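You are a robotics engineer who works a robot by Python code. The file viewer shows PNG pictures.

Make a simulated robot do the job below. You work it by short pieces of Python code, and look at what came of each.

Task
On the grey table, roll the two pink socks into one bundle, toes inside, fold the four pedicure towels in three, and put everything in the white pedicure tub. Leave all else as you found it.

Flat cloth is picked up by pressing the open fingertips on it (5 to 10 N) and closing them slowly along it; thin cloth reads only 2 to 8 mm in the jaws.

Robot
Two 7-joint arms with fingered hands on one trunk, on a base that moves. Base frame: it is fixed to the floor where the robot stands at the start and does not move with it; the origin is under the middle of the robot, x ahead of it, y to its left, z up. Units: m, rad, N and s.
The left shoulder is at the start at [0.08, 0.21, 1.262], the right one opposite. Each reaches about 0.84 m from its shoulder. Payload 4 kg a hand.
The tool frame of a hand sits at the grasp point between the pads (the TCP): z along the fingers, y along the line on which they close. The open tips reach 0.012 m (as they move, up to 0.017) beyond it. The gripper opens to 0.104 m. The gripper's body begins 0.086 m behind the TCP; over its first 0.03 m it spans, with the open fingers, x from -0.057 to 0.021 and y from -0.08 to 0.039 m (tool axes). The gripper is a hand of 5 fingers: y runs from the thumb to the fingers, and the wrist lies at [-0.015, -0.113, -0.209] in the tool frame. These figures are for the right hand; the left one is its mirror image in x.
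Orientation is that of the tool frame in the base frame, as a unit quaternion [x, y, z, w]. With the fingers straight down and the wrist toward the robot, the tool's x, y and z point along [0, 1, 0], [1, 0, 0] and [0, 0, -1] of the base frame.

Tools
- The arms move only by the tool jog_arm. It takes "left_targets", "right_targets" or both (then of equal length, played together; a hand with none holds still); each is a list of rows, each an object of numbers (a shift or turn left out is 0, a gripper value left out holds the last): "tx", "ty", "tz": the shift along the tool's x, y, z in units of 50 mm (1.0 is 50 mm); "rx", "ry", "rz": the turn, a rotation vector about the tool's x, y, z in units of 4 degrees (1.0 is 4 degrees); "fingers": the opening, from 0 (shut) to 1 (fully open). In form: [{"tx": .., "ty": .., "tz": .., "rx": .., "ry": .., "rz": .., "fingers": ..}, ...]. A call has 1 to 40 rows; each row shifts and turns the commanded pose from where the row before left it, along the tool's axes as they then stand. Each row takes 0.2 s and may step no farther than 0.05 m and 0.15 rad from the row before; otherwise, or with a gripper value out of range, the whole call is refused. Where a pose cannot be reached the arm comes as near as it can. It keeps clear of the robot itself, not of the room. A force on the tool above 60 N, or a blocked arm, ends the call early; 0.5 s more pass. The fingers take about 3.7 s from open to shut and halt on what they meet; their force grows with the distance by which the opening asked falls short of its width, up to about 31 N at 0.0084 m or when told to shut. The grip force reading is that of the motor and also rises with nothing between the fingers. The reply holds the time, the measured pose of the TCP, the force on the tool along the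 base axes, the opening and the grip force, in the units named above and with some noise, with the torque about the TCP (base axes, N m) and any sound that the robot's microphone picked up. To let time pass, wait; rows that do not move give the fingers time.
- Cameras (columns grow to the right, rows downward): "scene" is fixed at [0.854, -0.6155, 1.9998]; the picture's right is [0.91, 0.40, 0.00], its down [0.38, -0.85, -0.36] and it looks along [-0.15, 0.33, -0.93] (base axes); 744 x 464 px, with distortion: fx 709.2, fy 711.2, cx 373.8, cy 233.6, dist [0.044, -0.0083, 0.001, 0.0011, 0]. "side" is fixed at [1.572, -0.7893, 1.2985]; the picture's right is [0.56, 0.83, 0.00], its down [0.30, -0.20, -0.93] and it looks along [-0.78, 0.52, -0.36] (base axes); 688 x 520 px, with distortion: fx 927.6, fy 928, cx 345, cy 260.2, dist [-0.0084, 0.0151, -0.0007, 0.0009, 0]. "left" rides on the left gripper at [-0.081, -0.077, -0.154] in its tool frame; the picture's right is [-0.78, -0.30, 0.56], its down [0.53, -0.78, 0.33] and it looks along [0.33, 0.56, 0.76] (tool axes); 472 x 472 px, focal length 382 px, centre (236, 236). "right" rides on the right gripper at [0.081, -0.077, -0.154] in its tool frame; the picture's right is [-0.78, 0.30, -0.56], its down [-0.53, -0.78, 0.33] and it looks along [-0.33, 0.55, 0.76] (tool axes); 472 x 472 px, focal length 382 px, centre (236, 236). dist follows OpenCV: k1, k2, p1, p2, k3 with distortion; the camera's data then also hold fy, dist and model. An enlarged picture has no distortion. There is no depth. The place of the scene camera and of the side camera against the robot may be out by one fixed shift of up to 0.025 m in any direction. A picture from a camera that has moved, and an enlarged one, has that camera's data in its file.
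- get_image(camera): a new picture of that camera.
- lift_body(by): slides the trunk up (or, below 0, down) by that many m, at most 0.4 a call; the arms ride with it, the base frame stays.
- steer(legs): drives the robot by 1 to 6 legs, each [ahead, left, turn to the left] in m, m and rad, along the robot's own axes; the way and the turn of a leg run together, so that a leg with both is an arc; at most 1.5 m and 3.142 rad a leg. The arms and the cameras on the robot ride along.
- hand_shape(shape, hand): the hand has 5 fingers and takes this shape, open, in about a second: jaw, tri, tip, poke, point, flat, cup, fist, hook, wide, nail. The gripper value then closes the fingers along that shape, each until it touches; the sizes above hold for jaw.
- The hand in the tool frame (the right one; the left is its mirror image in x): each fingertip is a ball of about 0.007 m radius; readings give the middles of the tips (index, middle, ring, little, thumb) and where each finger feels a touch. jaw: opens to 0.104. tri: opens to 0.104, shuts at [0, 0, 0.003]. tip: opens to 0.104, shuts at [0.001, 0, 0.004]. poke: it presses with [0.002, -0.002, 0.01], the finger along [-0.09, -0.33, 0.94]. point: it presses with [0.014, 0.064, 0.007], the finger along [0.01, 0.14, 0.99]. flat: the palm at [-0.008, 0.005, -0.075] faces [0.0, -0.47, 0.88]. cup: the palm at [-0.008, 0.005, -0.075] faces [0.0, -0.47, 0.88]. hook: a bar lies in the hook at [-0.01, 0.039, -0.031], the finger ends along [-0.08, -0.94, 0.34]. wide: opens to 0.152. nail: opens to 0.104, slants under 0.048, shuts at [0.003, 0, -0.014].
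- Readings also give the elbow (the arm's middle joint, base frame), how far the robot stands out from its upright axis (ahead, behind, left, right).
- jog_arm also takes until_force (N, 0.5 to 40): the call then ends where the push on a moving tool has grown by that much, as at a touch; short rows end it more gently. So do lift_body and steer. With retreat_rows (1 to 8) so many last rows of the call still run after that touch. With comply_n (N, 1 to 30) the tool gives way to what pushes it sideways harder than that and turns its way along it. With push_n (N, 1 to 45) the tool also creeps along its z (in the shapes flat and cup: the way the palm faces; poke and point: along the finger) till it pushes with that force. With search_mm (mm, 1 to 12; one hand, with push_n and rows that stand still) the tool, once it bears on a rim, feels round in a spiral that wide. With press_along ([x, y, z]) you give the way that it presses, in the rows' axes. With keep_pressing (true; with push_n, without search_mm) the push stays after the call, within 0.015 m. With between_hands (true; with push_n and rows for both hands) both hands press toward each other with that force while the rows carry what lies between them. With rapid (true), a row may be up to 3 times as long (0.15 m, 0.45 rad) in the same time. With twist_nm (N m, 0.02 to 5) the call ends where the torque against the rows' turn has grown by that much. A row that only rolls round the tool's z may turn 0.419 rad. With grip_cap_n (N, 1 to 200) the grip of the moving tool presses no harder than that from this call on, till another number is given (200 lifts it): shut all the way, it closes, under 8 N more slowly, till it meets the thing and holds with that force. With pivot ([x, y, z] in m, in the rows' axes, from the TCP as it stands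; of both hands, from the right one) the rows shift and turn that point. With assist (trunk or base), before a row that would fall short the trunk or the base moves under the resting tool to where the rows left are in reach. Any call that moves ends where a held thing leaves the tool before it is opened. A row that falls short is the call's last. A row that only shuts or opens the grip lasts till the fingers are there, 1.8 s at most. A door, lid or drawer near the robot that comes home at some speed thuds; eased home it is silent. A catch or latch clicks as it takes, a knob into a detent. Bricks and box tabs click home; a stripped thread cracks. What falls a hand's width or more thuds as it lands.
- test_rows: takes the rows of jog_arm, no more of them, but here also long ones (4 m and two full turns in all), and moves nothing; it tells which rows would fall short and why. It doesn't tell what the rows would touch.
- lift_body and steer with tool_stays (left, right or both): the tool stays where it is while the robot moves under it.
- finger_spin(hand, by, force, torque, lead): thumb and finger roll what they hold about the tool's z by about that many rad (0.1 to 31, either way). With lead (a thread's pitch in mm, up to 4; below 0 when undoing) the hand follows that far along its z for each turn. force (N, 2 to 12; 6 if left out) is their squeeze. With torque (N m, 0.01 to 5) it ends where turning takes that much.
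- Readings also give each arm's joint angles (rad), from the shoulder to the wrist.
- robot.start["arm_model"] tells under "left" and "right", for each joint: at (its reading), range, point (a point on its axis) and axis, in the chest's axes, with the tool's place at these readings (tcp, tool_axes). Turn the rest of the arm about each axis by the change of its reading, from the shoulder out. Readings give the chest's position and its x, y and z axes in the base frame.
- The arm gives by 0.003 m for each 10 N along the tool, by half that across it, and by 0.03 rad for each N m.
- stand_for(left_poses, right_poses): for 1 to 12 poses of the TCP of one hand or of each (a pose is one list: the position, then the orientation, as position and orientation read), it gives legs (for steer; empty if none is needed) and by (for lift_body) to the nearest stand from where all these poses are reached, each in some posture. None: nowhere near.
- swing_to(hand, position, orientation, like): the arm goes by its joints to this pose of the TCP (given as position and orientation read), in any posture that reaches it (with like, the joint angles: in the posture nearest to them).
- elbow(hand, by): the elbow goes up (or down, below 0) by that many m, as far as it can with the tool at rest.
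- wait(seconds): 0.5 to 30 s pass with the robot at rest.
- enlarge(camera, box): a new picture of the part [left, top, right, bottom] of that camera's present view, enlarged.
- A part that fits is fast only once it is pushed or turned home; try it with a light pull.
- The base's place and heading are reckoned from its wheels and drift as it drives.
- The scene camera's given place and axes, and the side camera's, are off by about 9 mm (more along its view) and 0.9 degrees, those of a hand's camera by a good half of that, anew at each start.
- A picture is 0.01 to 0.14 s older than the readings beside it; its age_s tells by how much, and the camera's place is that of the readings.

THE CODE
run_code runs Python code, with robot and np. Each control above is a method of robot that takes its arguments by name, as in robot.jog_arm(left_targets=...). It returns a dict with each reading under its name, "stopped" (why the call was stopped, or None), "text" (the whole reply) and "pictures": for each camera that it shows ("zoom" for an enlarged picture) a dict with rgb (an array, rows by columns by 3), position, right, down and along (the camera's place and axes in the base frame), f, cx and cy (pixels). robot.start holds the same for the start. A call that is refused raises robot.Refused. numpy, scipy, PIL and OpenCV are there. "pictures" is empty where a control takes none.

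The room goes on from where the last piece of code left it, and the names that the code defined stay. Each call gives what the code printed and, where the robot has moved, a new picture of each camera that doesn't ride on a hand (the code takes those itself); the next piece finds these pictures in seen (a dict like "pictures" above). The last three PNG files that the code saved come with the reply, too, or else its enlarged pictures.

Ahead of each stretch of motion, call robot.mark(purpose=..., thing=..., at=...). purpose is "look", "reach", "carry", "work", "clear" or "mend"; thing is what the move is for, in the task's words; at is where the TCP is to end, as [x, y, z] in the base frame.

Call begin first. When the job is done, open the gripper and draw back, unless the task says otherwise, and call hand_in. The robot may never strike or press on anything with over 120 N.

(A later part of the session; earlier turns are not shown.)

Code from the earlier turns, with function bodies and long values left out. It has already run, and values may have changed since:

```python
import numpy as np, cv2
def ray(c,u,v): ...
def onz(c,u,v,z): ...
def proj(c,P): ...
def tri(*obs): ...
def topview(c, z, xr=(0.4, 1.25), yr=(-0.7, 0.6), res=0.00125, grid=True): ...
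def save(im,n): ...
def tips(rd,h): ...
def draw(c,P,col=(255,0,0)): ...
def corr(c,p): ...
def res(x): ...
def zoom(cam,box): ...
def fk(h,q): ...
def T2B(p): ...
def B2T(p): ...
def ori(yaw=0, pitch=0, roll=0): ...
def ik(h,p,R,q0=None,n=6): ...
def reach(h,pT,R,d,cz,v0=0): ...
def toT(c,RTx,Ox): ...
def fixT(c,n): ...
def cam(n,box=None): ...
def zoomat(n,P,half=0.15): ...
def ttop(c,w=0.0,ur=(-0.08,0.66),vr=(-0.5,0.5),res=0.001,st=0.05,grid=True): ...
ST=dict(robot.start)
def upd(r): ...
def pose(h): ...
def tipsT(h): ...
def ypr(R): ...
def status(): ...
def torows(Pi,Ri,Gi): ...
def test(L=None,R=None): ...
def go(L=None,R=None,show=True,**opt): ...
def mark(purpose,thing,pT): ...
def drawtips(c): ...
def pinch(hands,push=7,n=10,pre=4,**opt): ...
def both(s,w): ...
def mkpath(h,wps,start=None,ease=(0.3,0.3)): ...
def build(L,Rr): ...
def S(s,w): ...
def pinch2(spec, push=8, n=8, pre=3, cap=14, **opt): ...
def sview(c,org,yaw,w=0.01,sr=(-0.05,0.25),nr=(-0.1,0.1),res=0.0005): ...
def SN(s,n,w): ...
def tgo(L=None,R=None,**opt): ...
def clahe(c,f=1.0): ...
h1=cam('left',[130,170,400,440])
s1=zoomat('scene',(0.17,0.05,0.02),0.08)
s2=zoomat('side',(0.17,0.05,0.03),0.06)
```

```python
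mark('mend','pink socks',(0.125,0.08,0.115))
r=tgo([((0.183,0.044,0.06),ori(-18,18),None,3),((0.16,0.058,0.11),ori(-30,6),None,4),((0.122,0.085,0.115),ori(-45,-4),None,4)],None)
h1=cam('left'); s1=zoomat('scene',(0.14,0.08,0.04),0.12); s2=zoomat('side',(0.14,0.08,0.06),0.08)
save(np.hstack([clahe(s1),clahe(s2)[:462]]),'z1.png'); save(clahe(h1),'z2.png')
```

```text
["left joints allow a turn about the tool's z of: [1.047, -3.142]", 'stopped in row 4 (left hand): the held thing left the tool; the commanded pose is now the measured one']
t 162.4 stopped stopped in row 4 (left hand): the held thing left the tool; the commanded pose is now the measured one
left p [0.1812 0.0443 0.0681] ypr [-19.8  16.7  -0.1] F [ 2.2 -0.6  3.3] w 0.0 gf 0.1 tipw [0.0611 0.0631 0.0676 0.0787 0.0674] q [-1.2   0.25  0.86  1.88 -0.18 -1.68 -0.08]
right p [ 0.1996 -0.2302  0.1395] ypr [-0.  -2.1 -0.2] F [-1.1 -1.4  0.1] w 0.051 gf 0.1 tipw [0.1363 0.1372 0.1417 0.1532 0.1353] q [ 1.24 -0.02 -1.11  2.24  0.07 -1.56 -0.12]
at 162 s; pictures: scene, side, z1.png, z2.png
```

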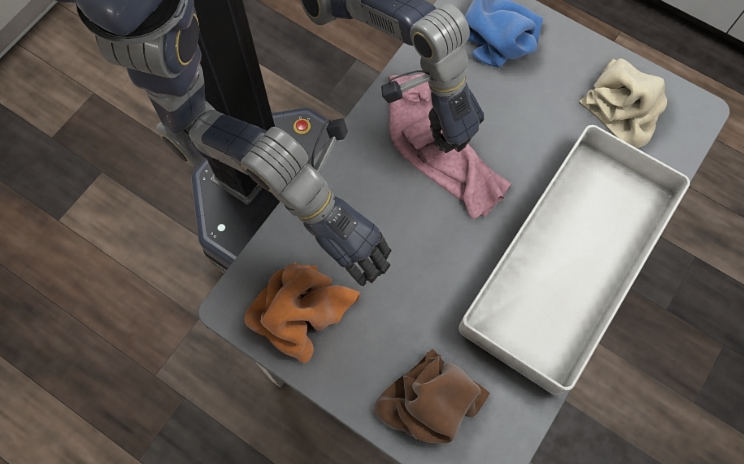

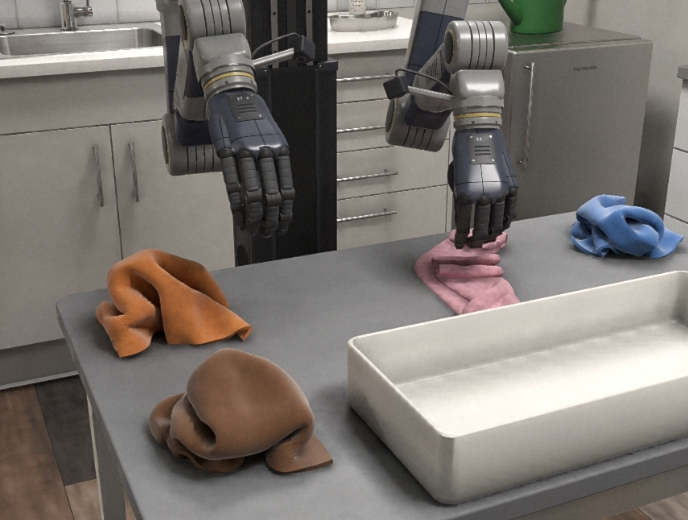

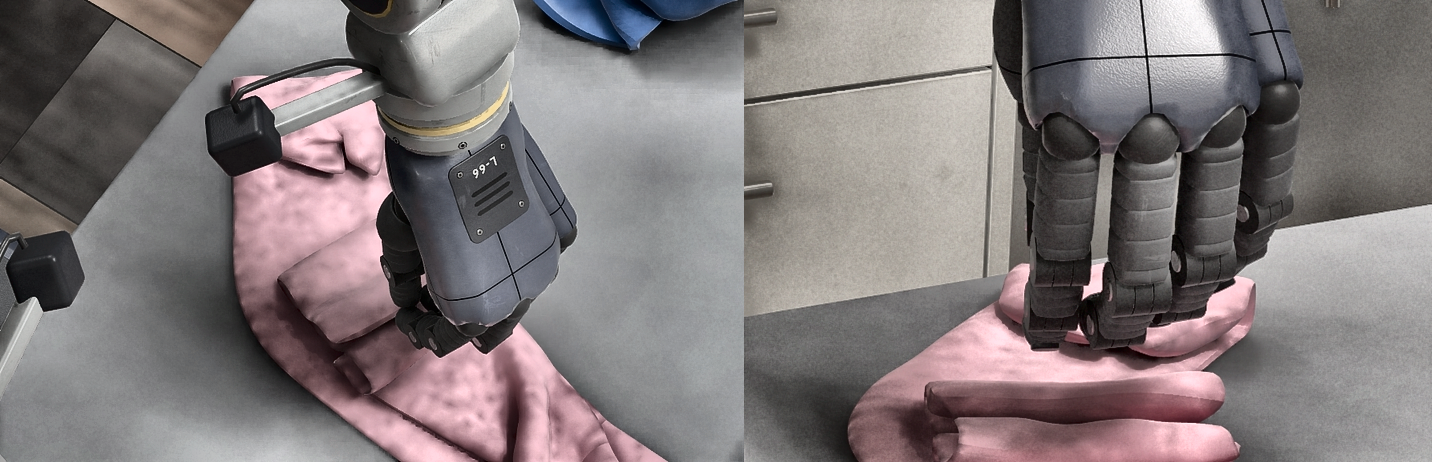

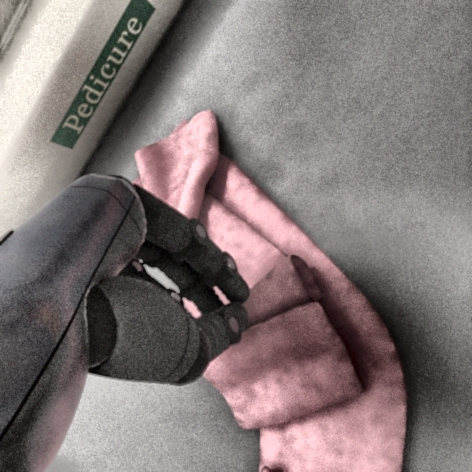

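```python
mark('mend','pink socks',(0.19,0.028,0.019))
r=tgo([((0.186,0.03,0.052),ori(-16,0),0.3,6),((0.186,0.03,0.0185),ori(-16,0),0.3,4),((0.189,0.029,0.0185),ori(-16,2),0.06,5),(None,None,0.0,2),(None,None,0.0,1)],None,grip_cap_n=14)
h1=cam('left',[130,170,400,440]); s1=zoomat('scene',(0.17,0.05,0.02),0.08); s2=zoomat('side',(0.17,0.05,0.03),0.06)
save(np.hstack([clahe(s1),clahe(s2)[:462]]),'z1.png'); save(clahe(h1),'z2.png')
```

```text
['left_mean force: [-0.95, -1.21, 2.57]', 'right_mean force: [-1.94, -1.72, -0.7]', "left joints allow a turn about the tool's z of: [1.745, -3.316]"]
t 166.6 stopped None
left p [0.1894 0.0292 0.0193] ypr [-15.7   1.7  -0.1] F [-0.7 -1.3  2.9] w 0.0102 gf 14.5 tipw [0.0161 0.0167 0.0181 0.0308 0.0195] q [-1.35 -0.1   0.75  1.87 -0.14 -1.21  0.36]
right p [ 0.1996 -0.2301  0.1395] ypr [-0.  -2.1 -0.2] F [-1.7 -1.9 -0.6] w 0.051 gf 0.0 tipw [0.1363 0.1372 0.1417 0.1532 0.1353] q [ 1.24 -0.02 -1.11  2.24  0.07 -1.56 -0.12]
at 167 s; pictures: scene, side, z1.png, z2.png
```

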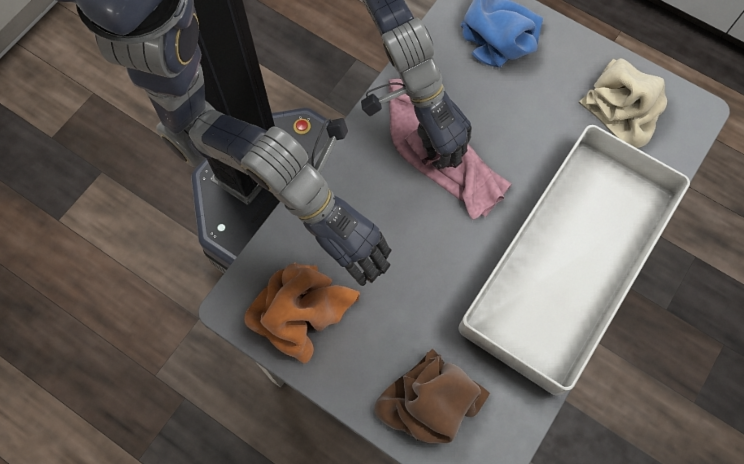

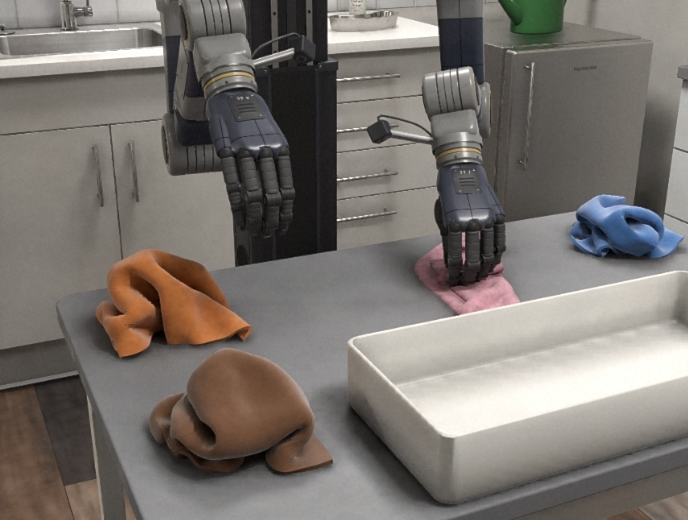

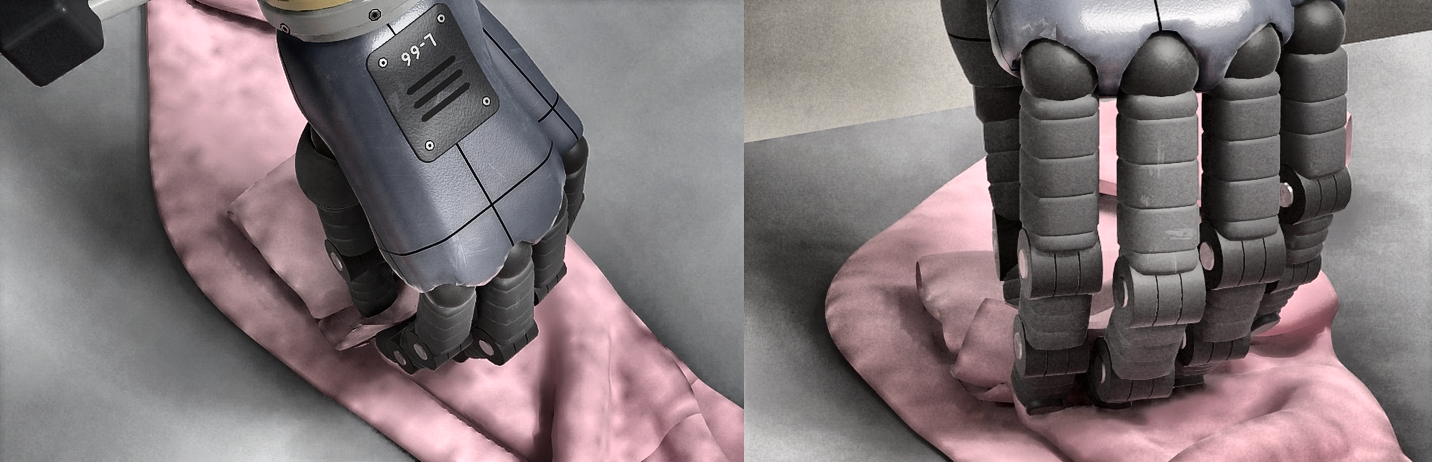

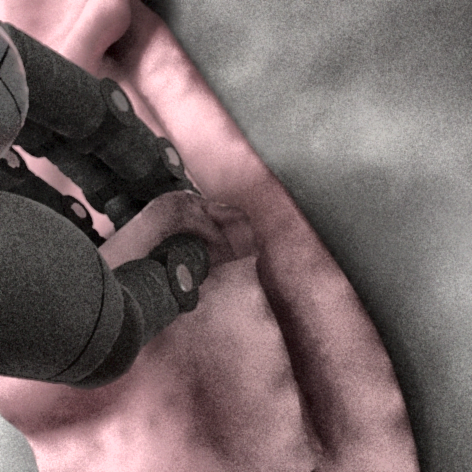

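```python
r=tgo([((0.185,0.032,0.055),ori(-18,2),None,3),((0.158,0.048,0.11),ori(-30,0),None,4),((0.118,0.075,0.115),ori(-45,-4),None,4)],None)
h1=cam('left'); s1=zoomat('scene',(0.14,0.08,0.04),0.12); s2=zoomat('side',(0.14,0.08,0.06),0.08)
save(np.hstack([clahe(s1),clahe(s2)[:462]]),'z1.png'); save(clahe(h1),'z2.png')
```

```text
["left joints allow a turn about the tool's z of: [0.698, -1.396]"]
t 169.5 stopped None
left p [0.1187 0.0754 0.1147] ypr [-45.3  -3.8  -0.2] F [-0.5 -0.1  0.9] w 0.0075 gf 13.9 tipw [0.1113 0.1117 0.1137 0.1265 0.1135] q [-1.23 -0.43  0.86  2.31  0.51 -1.3  -0.21]
right p [ 0.1997 -0.2297  0.1395] ypr [-0.  -2.  -0.2] F [-1.5 -1.3  0.2] w 0.051 gf 0.0 tipw [0.1362 0.1371 0.1416 0.1531 0.1354] q [ 1.24 -0.01 -1.11  2.24  0.07 -1.56 -0.11]
at 169 s; pictures: scene, side, z1.png, z2.png
```

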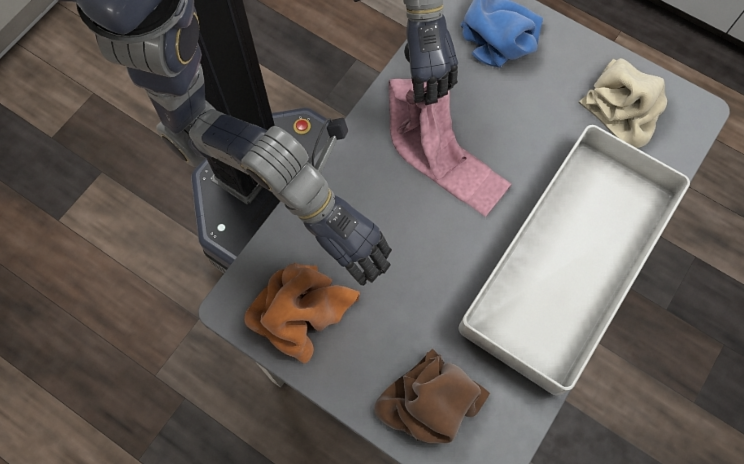

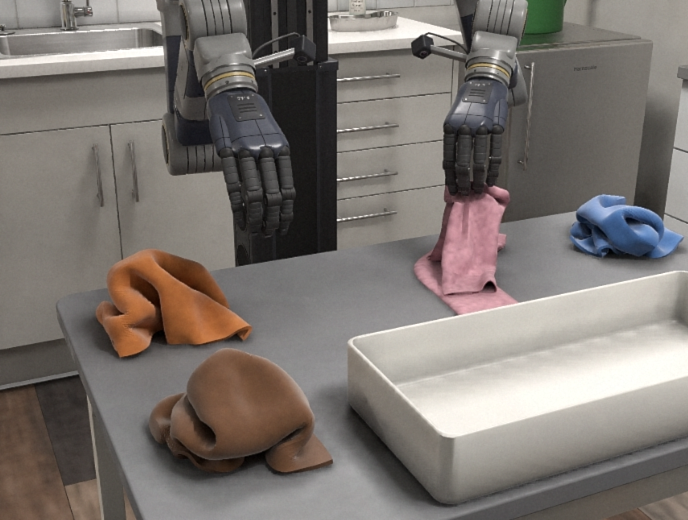

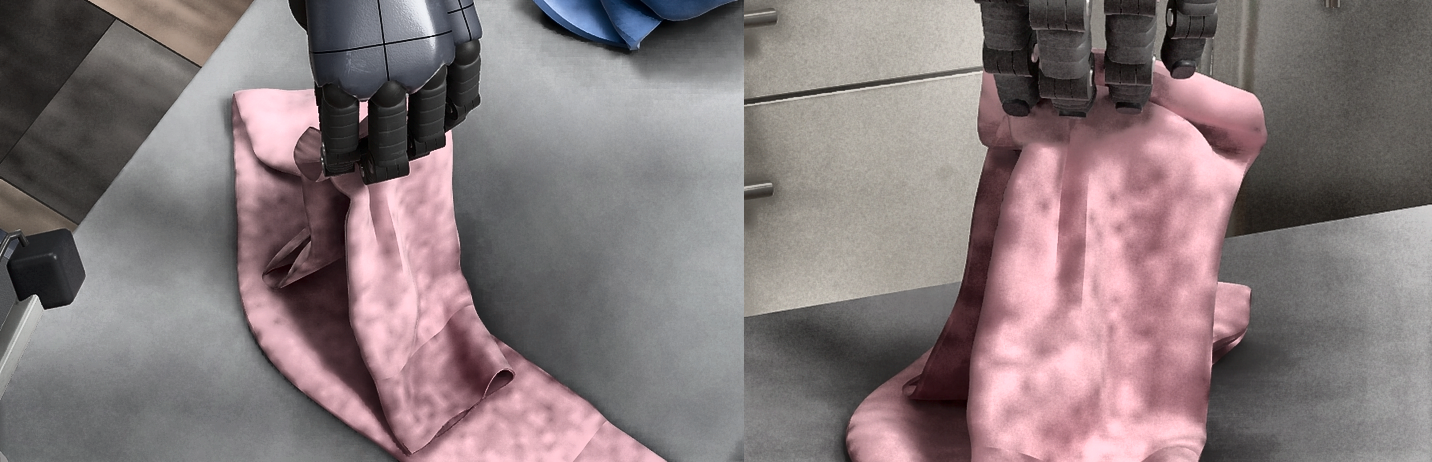

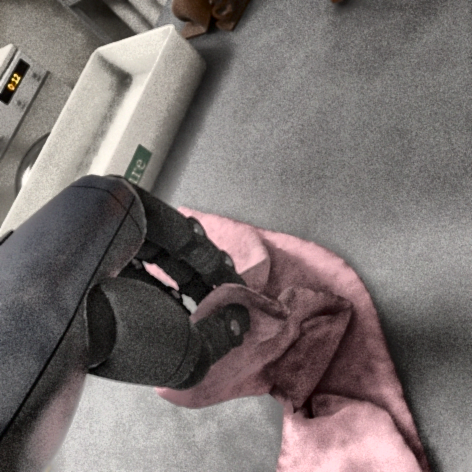

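```python
mark('mend','pink socks',(0.215,0.022,0.075))
r=tgo([((0.17,0.05,0.165),ori(-25,-4),None,5),((0.27,0.02,0.175),ori(-10,-8),None,4),((0.338,0.008,0.162),ori(-7,-12),None,4),((0.325,0.009,0.14),ori(-7,-16),None,3),((0.27,0.016,0.108),ori(-7,-22),None,4),((0.215,0.022,0.075),ori(-7,-28),None,4)],None)
h1=cam('left'); s1=zoomat('scene',(0.22,0.05,0.04),0.13); s2=zoomat('side',(0.22,0.04,0.06),0.08)
save(np.hstack([clahe(s1),clahe(s2)[:462]]),'z1.png'); save(clahe(h1),'z2.png')
```

```text
["left joints allow a turn about the tool's z of: [0.873, -4.887]"]
t 174.6 stopped None
left p [0.2141 0.022  0.0745] ypr [ -7.1 -28.1   0.4] F [ 0.2 -1.6  0.5] w 0.0075 gf 14.3 tipw [0.0758 0.0762 0.0767 0.0889 0.0723] q [-1.56 -0.34  0.57  1.92 -0.83 -1.01  1.18]
right p [ 0.1997 -0.2298  0.1395] ypr [-0.  -2.  -0.2] F [-0.4 -1.6  0.4] w 0.051 gf 0.1 tipw [0.1362 0.1371 0.1416 0.1531 0.1354] q [ 1.24 -0.02 -1.11  2.24  0.07 -1.56 -0.12]
at 175 s; pictures: scene, side, z1.png, z2.png
```

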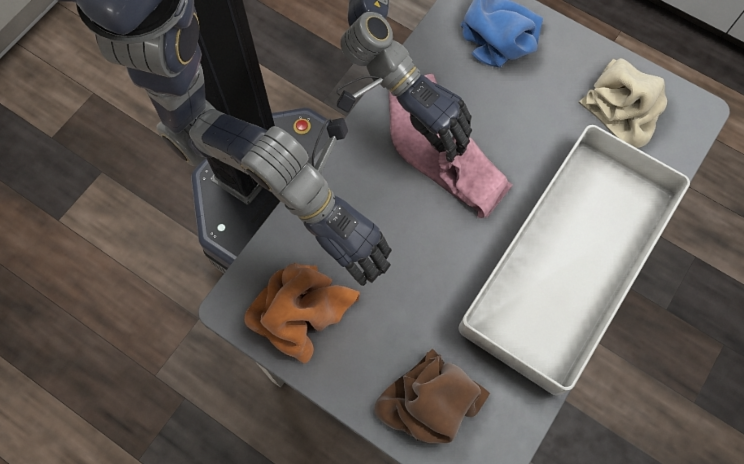

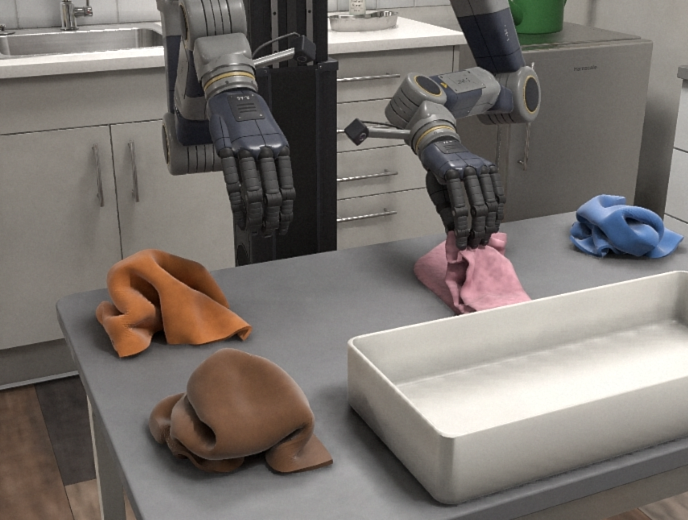

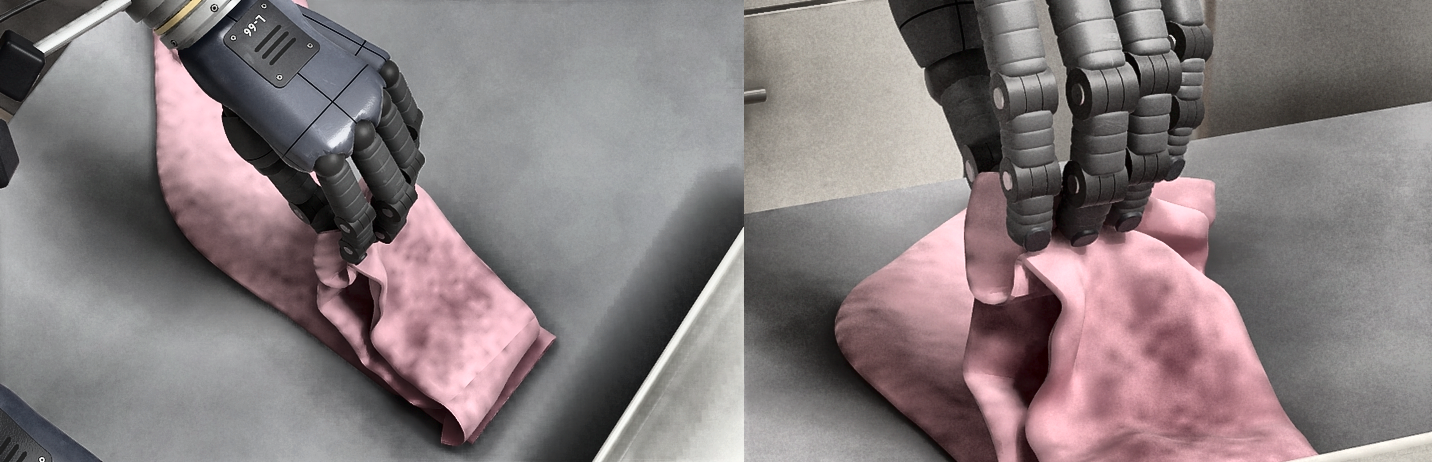

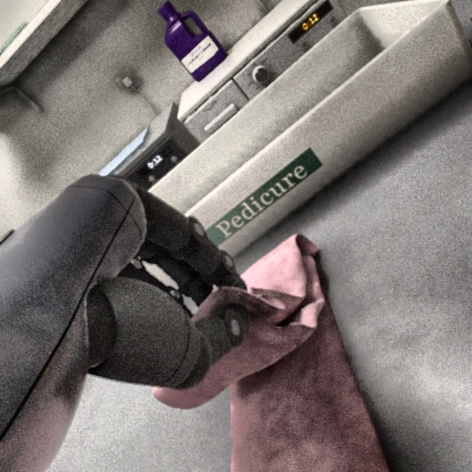

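```python
mark('mend','pink socks',(0.15,0.036,0.062))
r=tgo([((0.18,0.028,0.07),ori(-12,-25),None,4),((0.148,0.037,0.062),ori(-22,-20),None,4)],[((0.25,-0.17,0.125),ori(25,-2,10),0.2,4),((0.28,-0.12,0.11),ori(45,-2,15),0.1,4)])
h1=cam('left');h2=cam('right'); s1=zoomat('scene',(0.22,0.05,0.04),0.13); s2=zoomat('side',(0.22,0.04,0.04),0.08)
save(np.hstack([clahe(s1),clahe(s2)[:462]]),'z1.png'); save(np.hstack([clahe(h1),clahe(h2)]),'z2.png')
```

```text
["left joints allow a turn about the tool's z of: [0.524, -1.745]", "right joints allow a turn about the tool's z of: [1.745, -2.618]"]
t 176.7 stopped None
left p [0.1487 0.0372 0.0627] ypr [-21.8 -20.   -0.3] F [-0.1 -1.  -0.2] w 0.0075 gf 13.3 tipw [0.0632 0.0627 0.0636 0.0761 0.0609] q [-1.56 -0.64  0.5   2.11 -0.55 -0.89  1.09]
right p [ 0.2803 -0.1192  0.1105] ypr [44.7 -2.2 15. ] F [-2.8 -2.1  1.6] w 0.0143 gf 0.1 tipw [0.11   0.1056 0.1039 0.1117 0.109 ] q [ 0.8   0.61 -1.02  1.6   1.04 -1.36 -0.35]
at 177 s; pictures: scene, side, z1.png, z2.png
```

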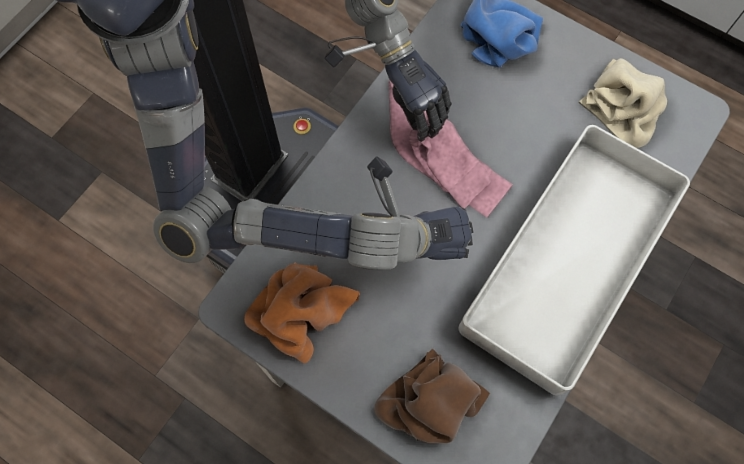

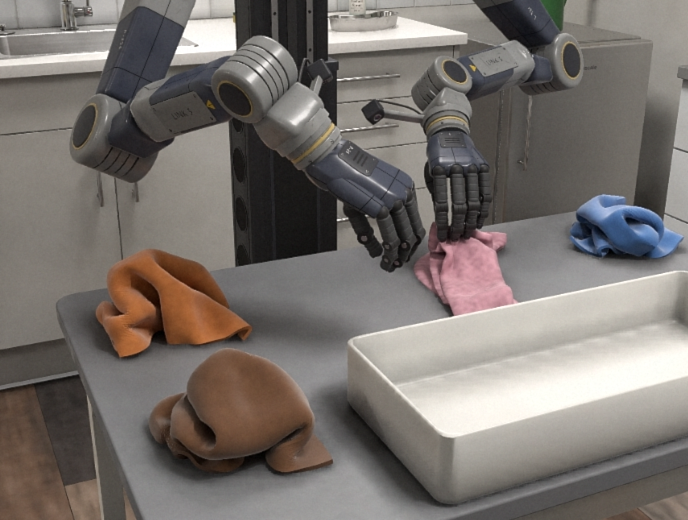

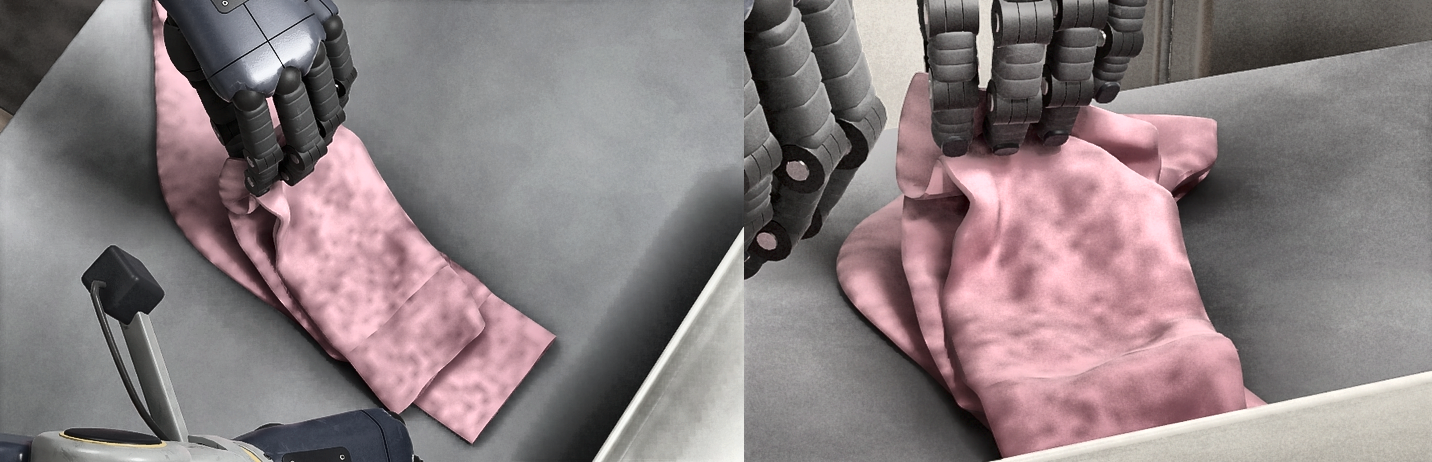

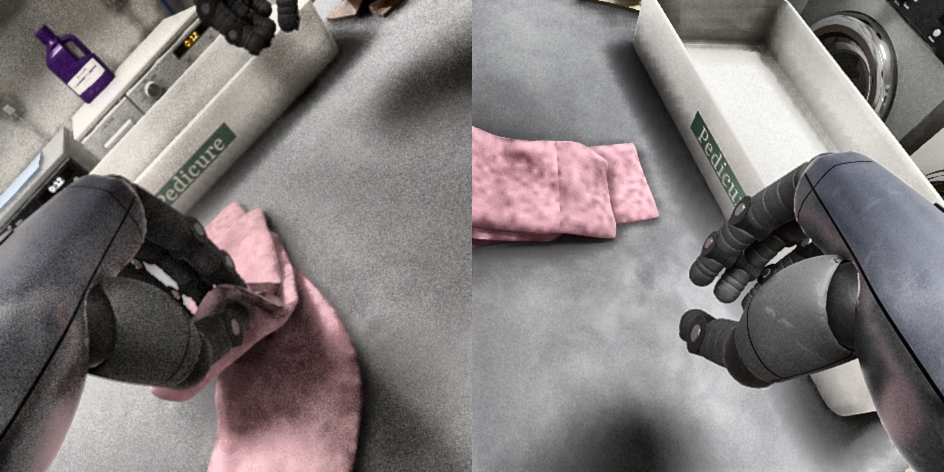

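```python
Rp=ori(45,8,24)
tp=Rp.apply(np.array(ST['right_fingertips'])); print(tp.round(3))
k=np.argmin(tp[:,2]); tgt=np.array([0.268,0.016,0.012])-tp[k]; print(tgt)
mark('mend','pink socks',tgt)
r=tgo([((0.146,0.038,0.062),ori(-22,-28),None,8)],[(tgt+[0.005,-0.03,0.05],Rp,0.1,5),(tgt+[0,0,0.014],Rp,0.1,4)])
r=go(None,[(tgt-[0,0,0.006],Rp,0.1,5)],until_force=7)
s1=zoomat('scene',(0.22,0.05,0.04),0.13); s2=zoomat('side',(0.22,0.04,0.08),0.12);h2=cam('right')
save(np.hstack([clahe(s2)[:472],clahe(h2)]),'z1.png')
```

```text
[[ 0.004  0.013 -0.002]
 [ 0.014  0.002 -0.008]
 [ 0.026 -0.01  -0.013]
 [ 0.041 -0.022 -0.008]
 [-0.008 -0.007  0.001]]
[0.2423 0.0265 0.0248]
["left joints allow a turn about the tool's z of: [0.698, -1.92]", "right joints allow a turn about the tool's z of: [2.618, -1.571]"]
t 178.9 stopped None
left p [0.1466 0.0383 0.0613] ypr [-22.4 -27.8   0.3] F [-0.4 -2.6  0. ] w 0.0075 gf 14.0 tipw [0.0632 0.0629 0.0634 0.0756 0.0591] q [-1.45 -0.67  0.34  2.06 -0.89 -0.78  1.33]
right p [0.2415 0.0256 0.0375] ypr [45.1  8.3 23.8] F [-1.1 -2.   1.1] w 0.0088 gf 0.0 tipw [0.0346 0.028  0.0247 0.0292 0.0364] q [ 0.38  0.6  -1.08  1.37  0.95 -1.2  -0.02]
["right joints allow a turn about the tool's z of: [2.618, -1.396]", "stopped in row 5 (right hand): the force on the tool changed by as much as was asked; the commanded pose now lies on the row's line, as far along as the tool got"]
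t 180.5 stopped stopped in row 5 (right hand): the force on the tool changed by as much as was asked; the commanded pose now lies on the row's line, as far along as the tool got
left p [0.1464 0.0381 0.0615] ypr [-22.4 -27.8   0.3] F [-0.  -2.2  0.2] w 0.0075 gf 14.2 tipw [0.0634 0.0631 0.0636 0.0758 0.0593] q [-1.45 -0.67  0.34  2.06 -0.89 -0.78  1.33]
right p [0.243  0.0265 0.027 ] ypr [45.1  7.8 23.9] F [-1.7 -2.1  5.7] w 0.0092 gf 0.0 tipw [0.0242 0.0176 0.014  0.0187 0.0258] q [ 0.38  0.59 -1.07  1.34  0.95 -1.16 -0.05]
at 180 s; pictures: scene, side, z1.png
```

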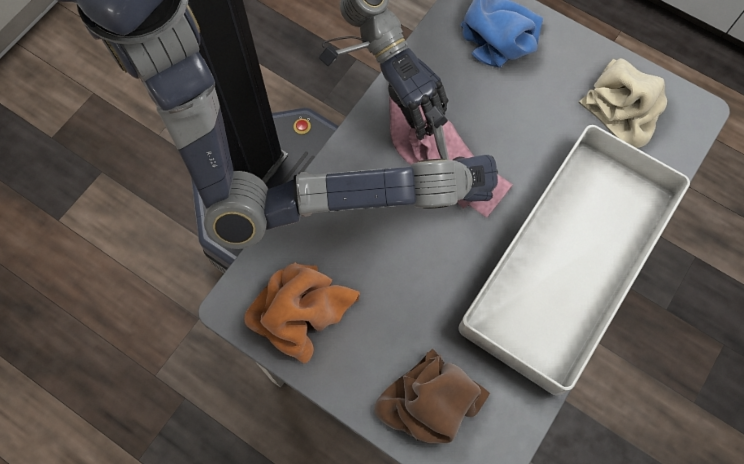

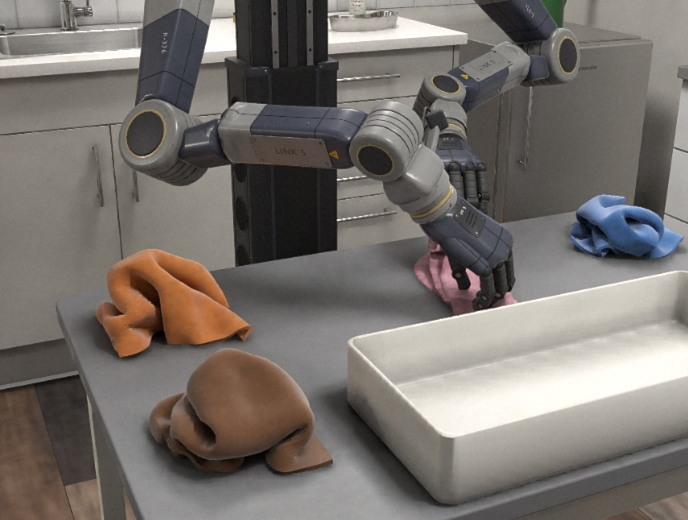

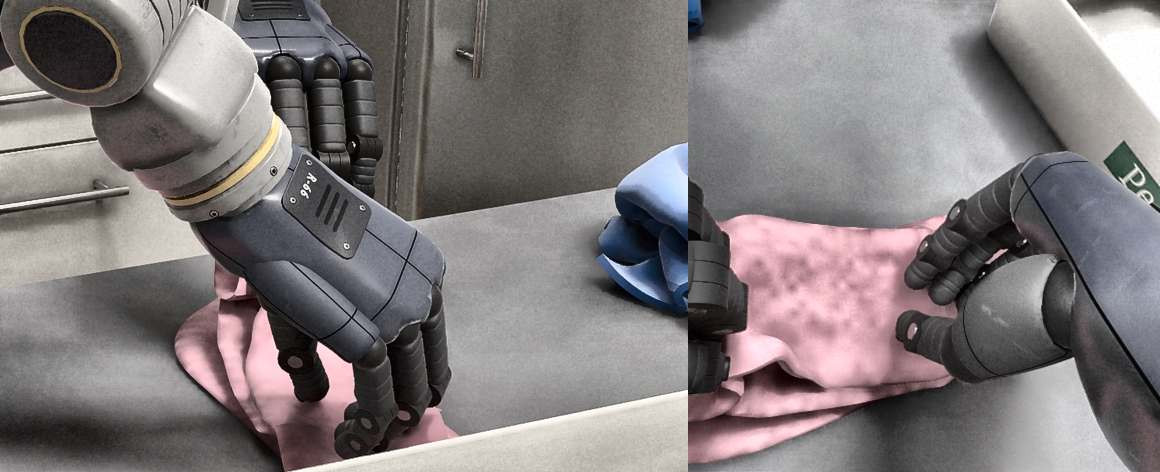

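```python
mark('mend','pink socks',(0.105,0.05,0.075))
r=go([(None,None,None,3),((0.105,0.05,0.075),ori(-25,-22),None,10)],None,grip_cap_n=2.5,until_force=8)
s1=zoomat('scene',(0.17,0.05,0.04),0.11); s2=zoomat('side',(0.15,0.04,0.05),0.08);h2=cam('right');h1=cam('left')
save(np.hstack([clahe(s1),clahe(s2)[:462]]),'z1.png'); save(np.hstack([clahe(h1),clahe(h2)]),'z2.png')
```

```text
["left joints allow a turn about the tool's z of: [0.698, -1.571]"]
t 183.7 stopped None
left p [0.1052 0.0508 0.0749] ypr [-25.2 -22.    0.2] F [ 1.3 -0.9 -0.3] w 0.0048 gf 2.3 tipw [0.0747 0.0745 0.0752 0.0882 0.0697] q [-1.47 -0.79  0.29  2.21 -0.76 -0.85  1.24]
right p [0.2418 0.0267 0.0275] ypr [45.2  7.8 24. ] F [-2.8 -1.9  7.2] w 0.0095 gf 0.0 tipw [0.0247 0.0181 0.0142 0.0191 0.0263] q [ 0.38  0.59 -1.07  1.34  0.95 -1.17 -0.05]
at 184 s; pictures: scene, side, z1.png, z2.png
```

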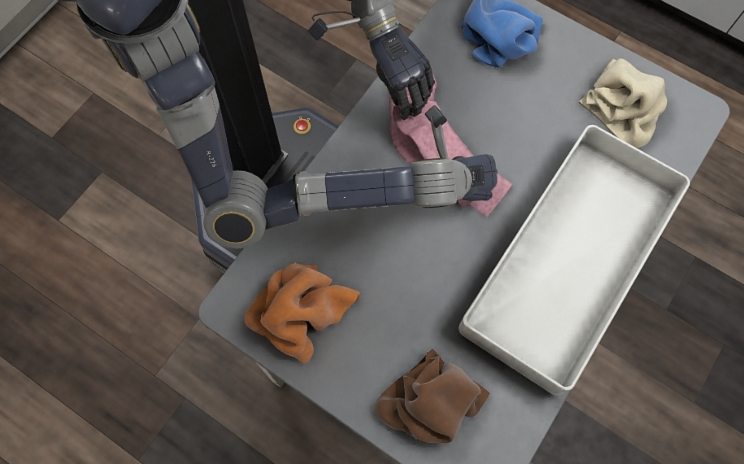

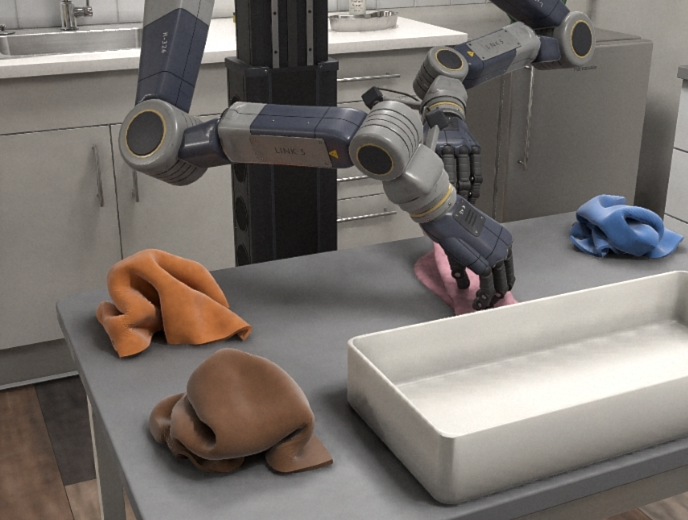

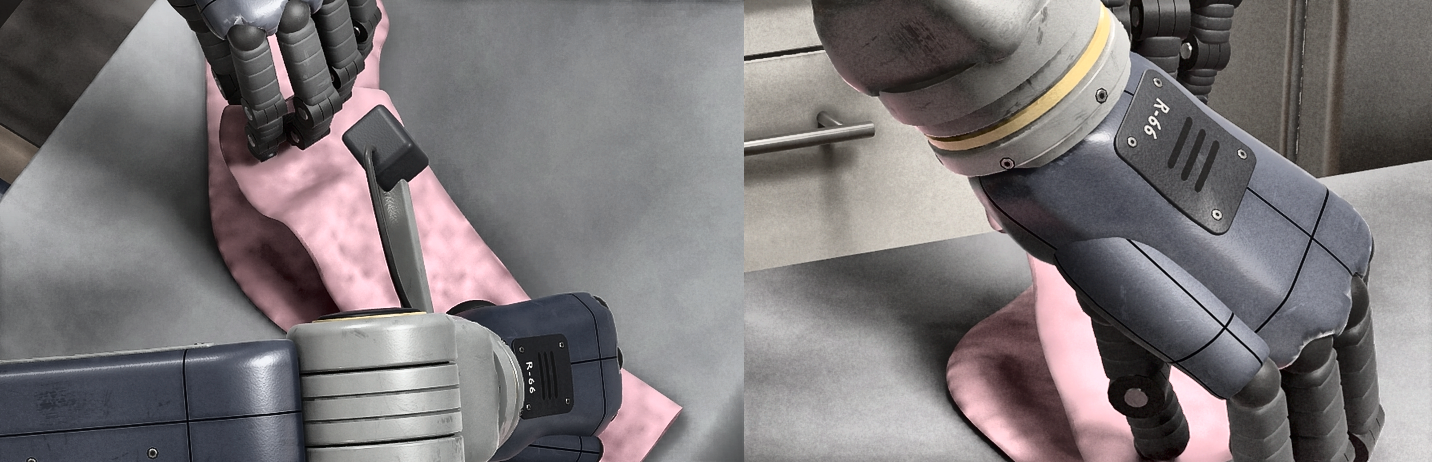

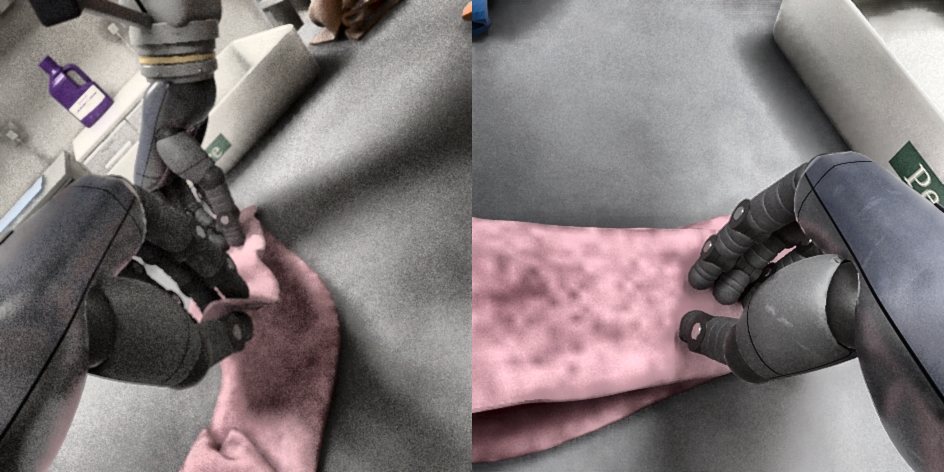

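```python
h1=cam('left',[150,190,350,390]); s1=zoomat('scene',(0.12,0.04,0.06),0.06); h2=cam('right',[0,250,222,472])
save(np.hstack([clahe(h1,1.4),clahe(h2,1.4)]),'z2.png'); save(clahe(s1,1.3),'z1.png')
```

```text
at 184 s; pictures: z2.png, z1.png
```

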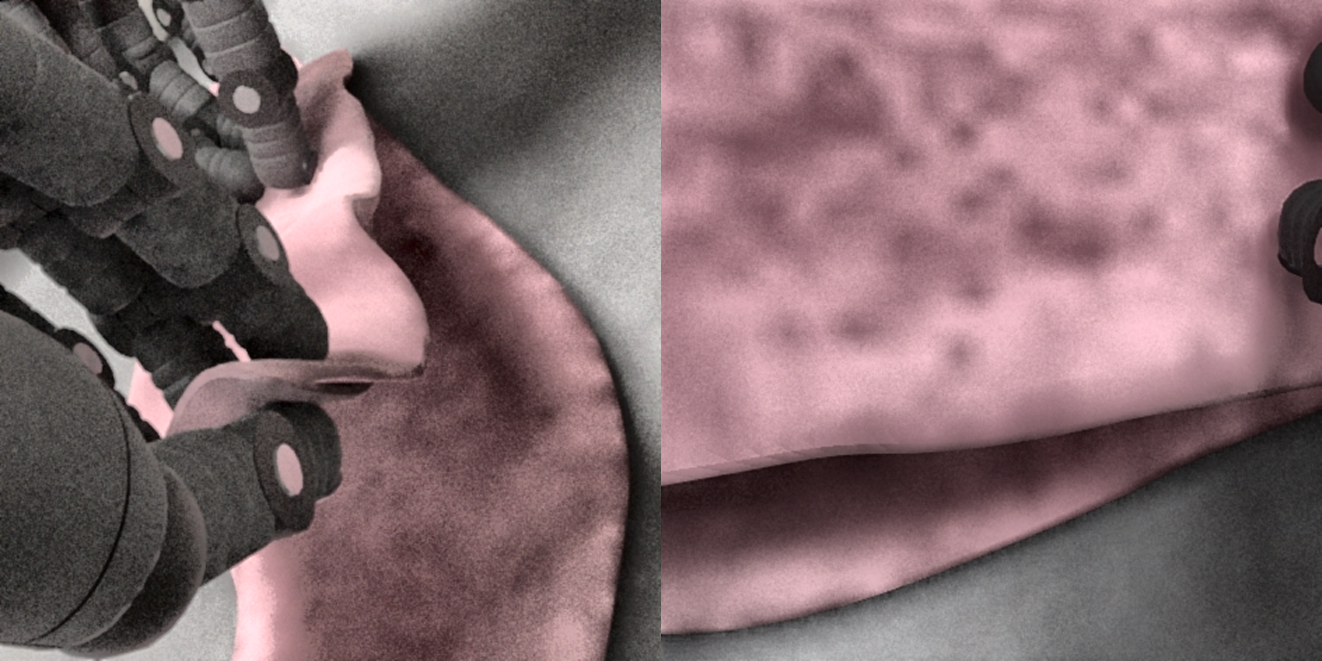

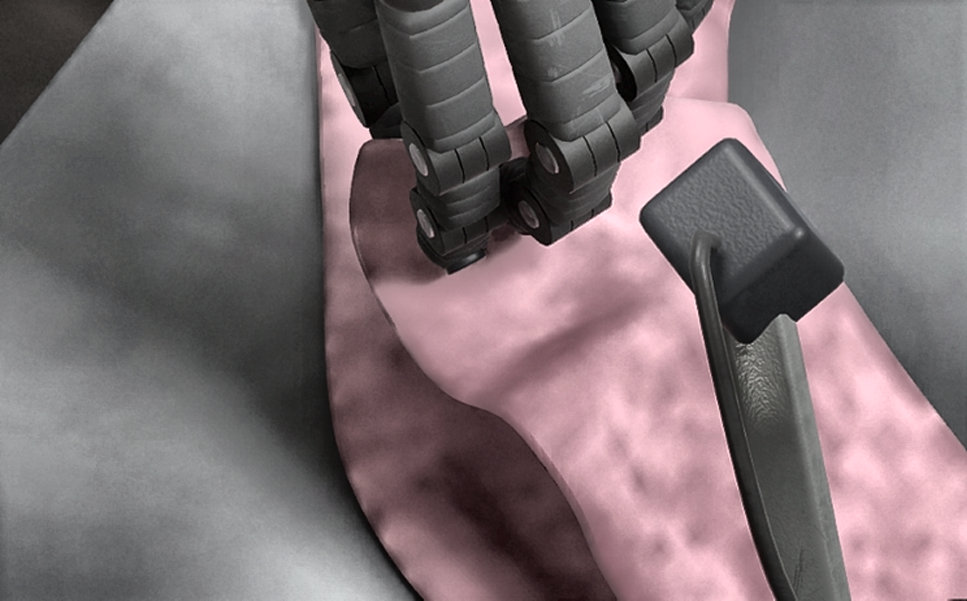

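```python
Rp=ori(15,3,6)
mark('mend','pink socks',(0.283,0.02,0.018))
r=tgo([(None,None,None,3)],[((0.25,0.024,0.045),ori(38,7,20),0.2,3),((0.272,0.018,0.045),Rp,0.36,5)],grip_cap_n=12)
h2=cam('right'); s1=zoomat('scene',(0.25,0.03,0.02),0.1)
save(np.hstack([clahe(h2),ttop(h2,0.01,(0.12,0.4032),(-0.1,0.14),0.0006,0.02)[:472]]),'z2.png')
```

```text
["left joints allow a turn about the tool's z of: [0.698, -1.571]", "right joints allow a turn about the tool's z of: [2.443, -2.618]"]
t 186.4 stopped None
left p [0.1051 0.0507 0.0751] ypr [-25.1 -21.9  -0. ] F [ 0.1 -0.6  0.4] w 0.0034 gf 11.7 tipw [0.0749 0.0754 0.0753 0.0879 0.0713] q [-1.47 -0.79  0.28  2.21 -0.76 -0.86  1.24]
right p [0.2725 0.0175 0.0427] ypr [15.2  3.1  6. ] F [-1.5 -1.1  1.5] w 0.0354 gf 0.1 tipw [0.0375 0.0362 0.0389 0.0479 0.041 ] q [ 0.28  0.5  -1.12  1.56  0.18 -1.24  0.67]
at 186 s; pictures: scene, side, z2.png
```

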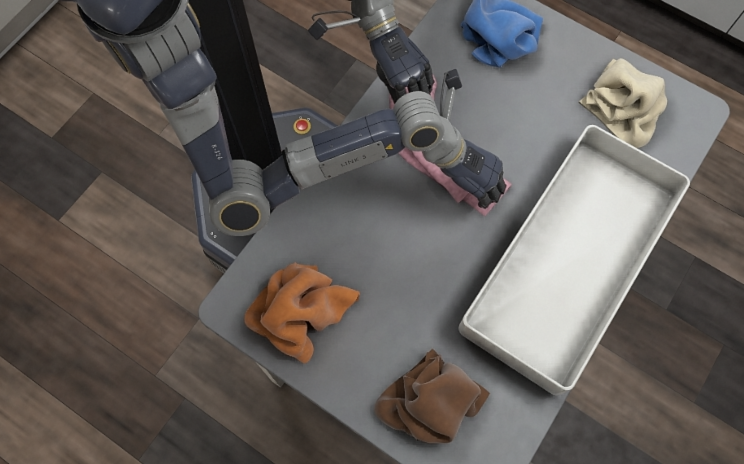

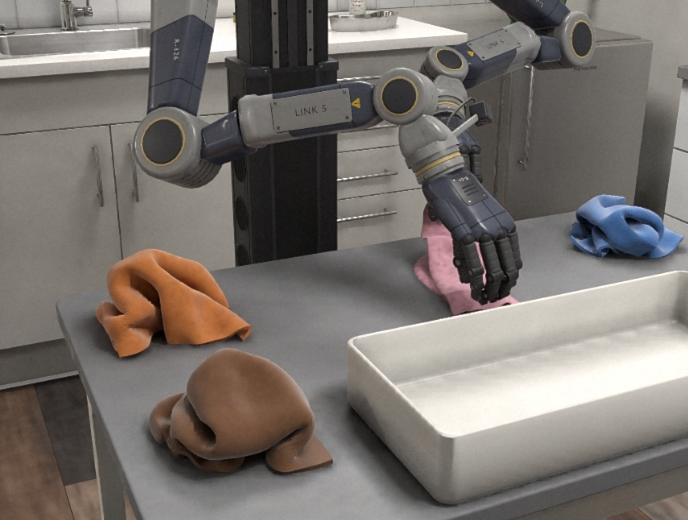

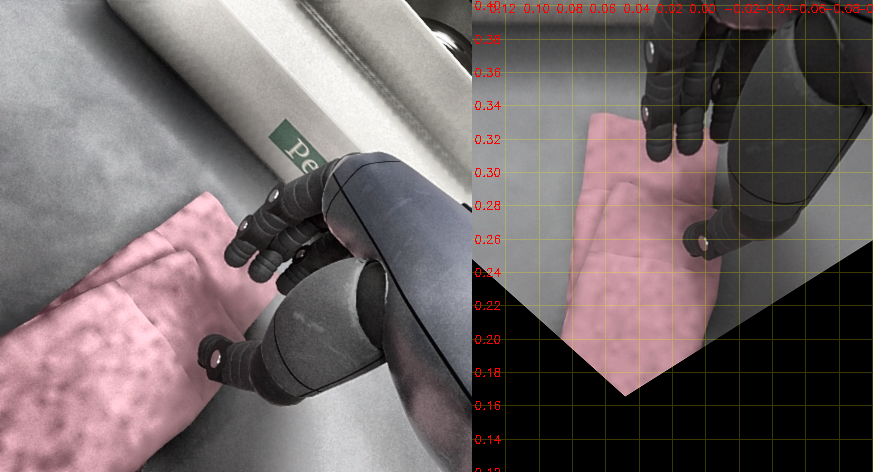

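```python
Rp=ori(5,0,2)
r=tgo(None,[((0.267,0.022,0.03),Rp,0.38,2),((0.267,0.022,0.0182),Rp,0.38,3),((0.283,0.023,0.0182),Rp,0.04,7),(None,None,0.0,2),(None,None,0.0,1)],grip_cap_n=12)
h2=cam('right',[120,170,380,430]); save(clahe(h2),'z2.png')
```

```text
['left_mean force: [0.42, -0.45, 0.12]', 'right_mean force: [-3.03, -0.72, 1.66]', "right joints allow a turn about the tool's z of: [2.094, -2.618]"]
t 190.3 stopped None
left p [0.1052 0.0508 0.0751] ypr [-25.1 -22.    0. ] F [ 0.5 -0.3  0.2] w 0.0034 gf 12.1 tipw [0.075  0.0755 0.0753 0.0879 0.0713] q [-1.47 -0.79  0.29  2.21 -0.76 -0.86  1.24]
right p [0.2815 0.0232 0.0184] ypr [4.8 0.1 1.9] F [-2.8 -1.2  1.6] w 0.0082 gf 11.9 tipw [0.0157 0.0155 0.0173 0.0292 0.0176] q [ 0.16  0.5  -1.13  1.46 -0.04 -1.25  0.95]
at 190 s; pictures: scene, side, z2.png
```

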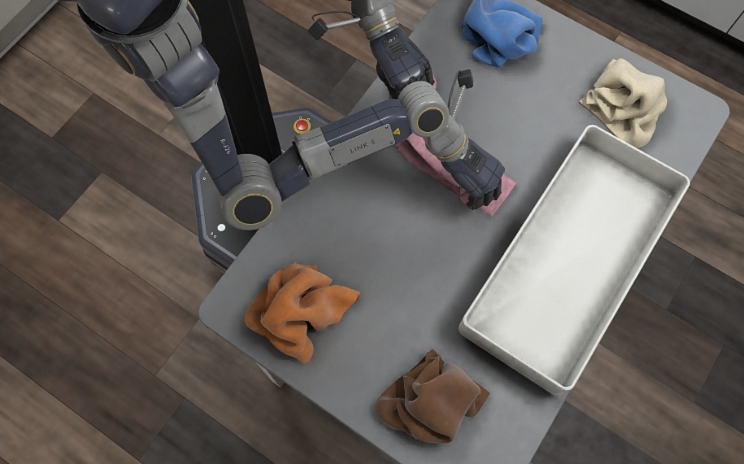

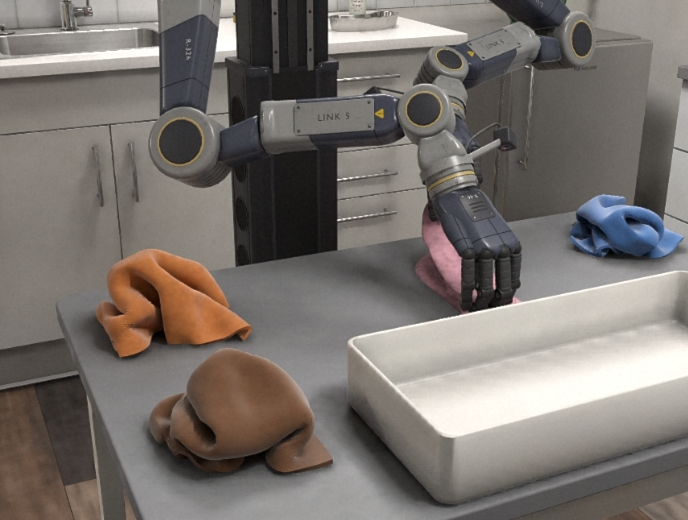

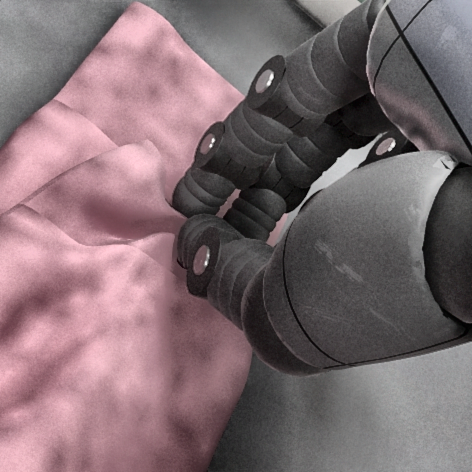

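```python
mark('mend','pink socks',(0.25,0.04,0.12))
r=tgo([((0.115,0.048,0.11),ori(-28,-20),None,4),((0.10,0.07,0.185),ori(-40,-12),None,5)],[((0.278,0.023,0.055),ori(12,0,6),None,4),((0.25,0.035,0.125),ori(28,0,16),None,5)])
s1=zoomat('scene',(0.17,0.05,0.08),0.15); s2=zoomat('side',(0.16,0.05,0.1),0.12);h2=cam('right');h1=cam('left')
save(np.hstack([clahe(s1),clahe(s2)[:462]]),'z1.png'); save(np.hstack([clahe(h1),clahe(h2)]),'z2.png')
```

```text
TEST: left hand would fall short: row 8, 9 (row 8: the arm would meet the robot's body; short by 0.004 m and 0.017 rad; the last pose is in reach with the trunk moved by 0.05 m; with assist the robot looks for a place from which the rows are in reach)
left fingertips at the last pose, as now bent (base frame): [[0.65, 0.001, 1.001], [0.663, 0.013, 1.002], [0.672, 0.028, 1.003], [0.683, 0.038, 1.016], [0.645, 0.015, 1.0]]
right fingertips at the last pose, as now bent (base frame): [[0.799, -0.038, 0.942], [0.804, -0.054, 0.938], [0.807, -0.071, 0.935], [0.814, -0.087, 0.943], [0.79, -0.047, 0.943]]
at 190 s; pictures: scene, side, z1.png, z2.png
```

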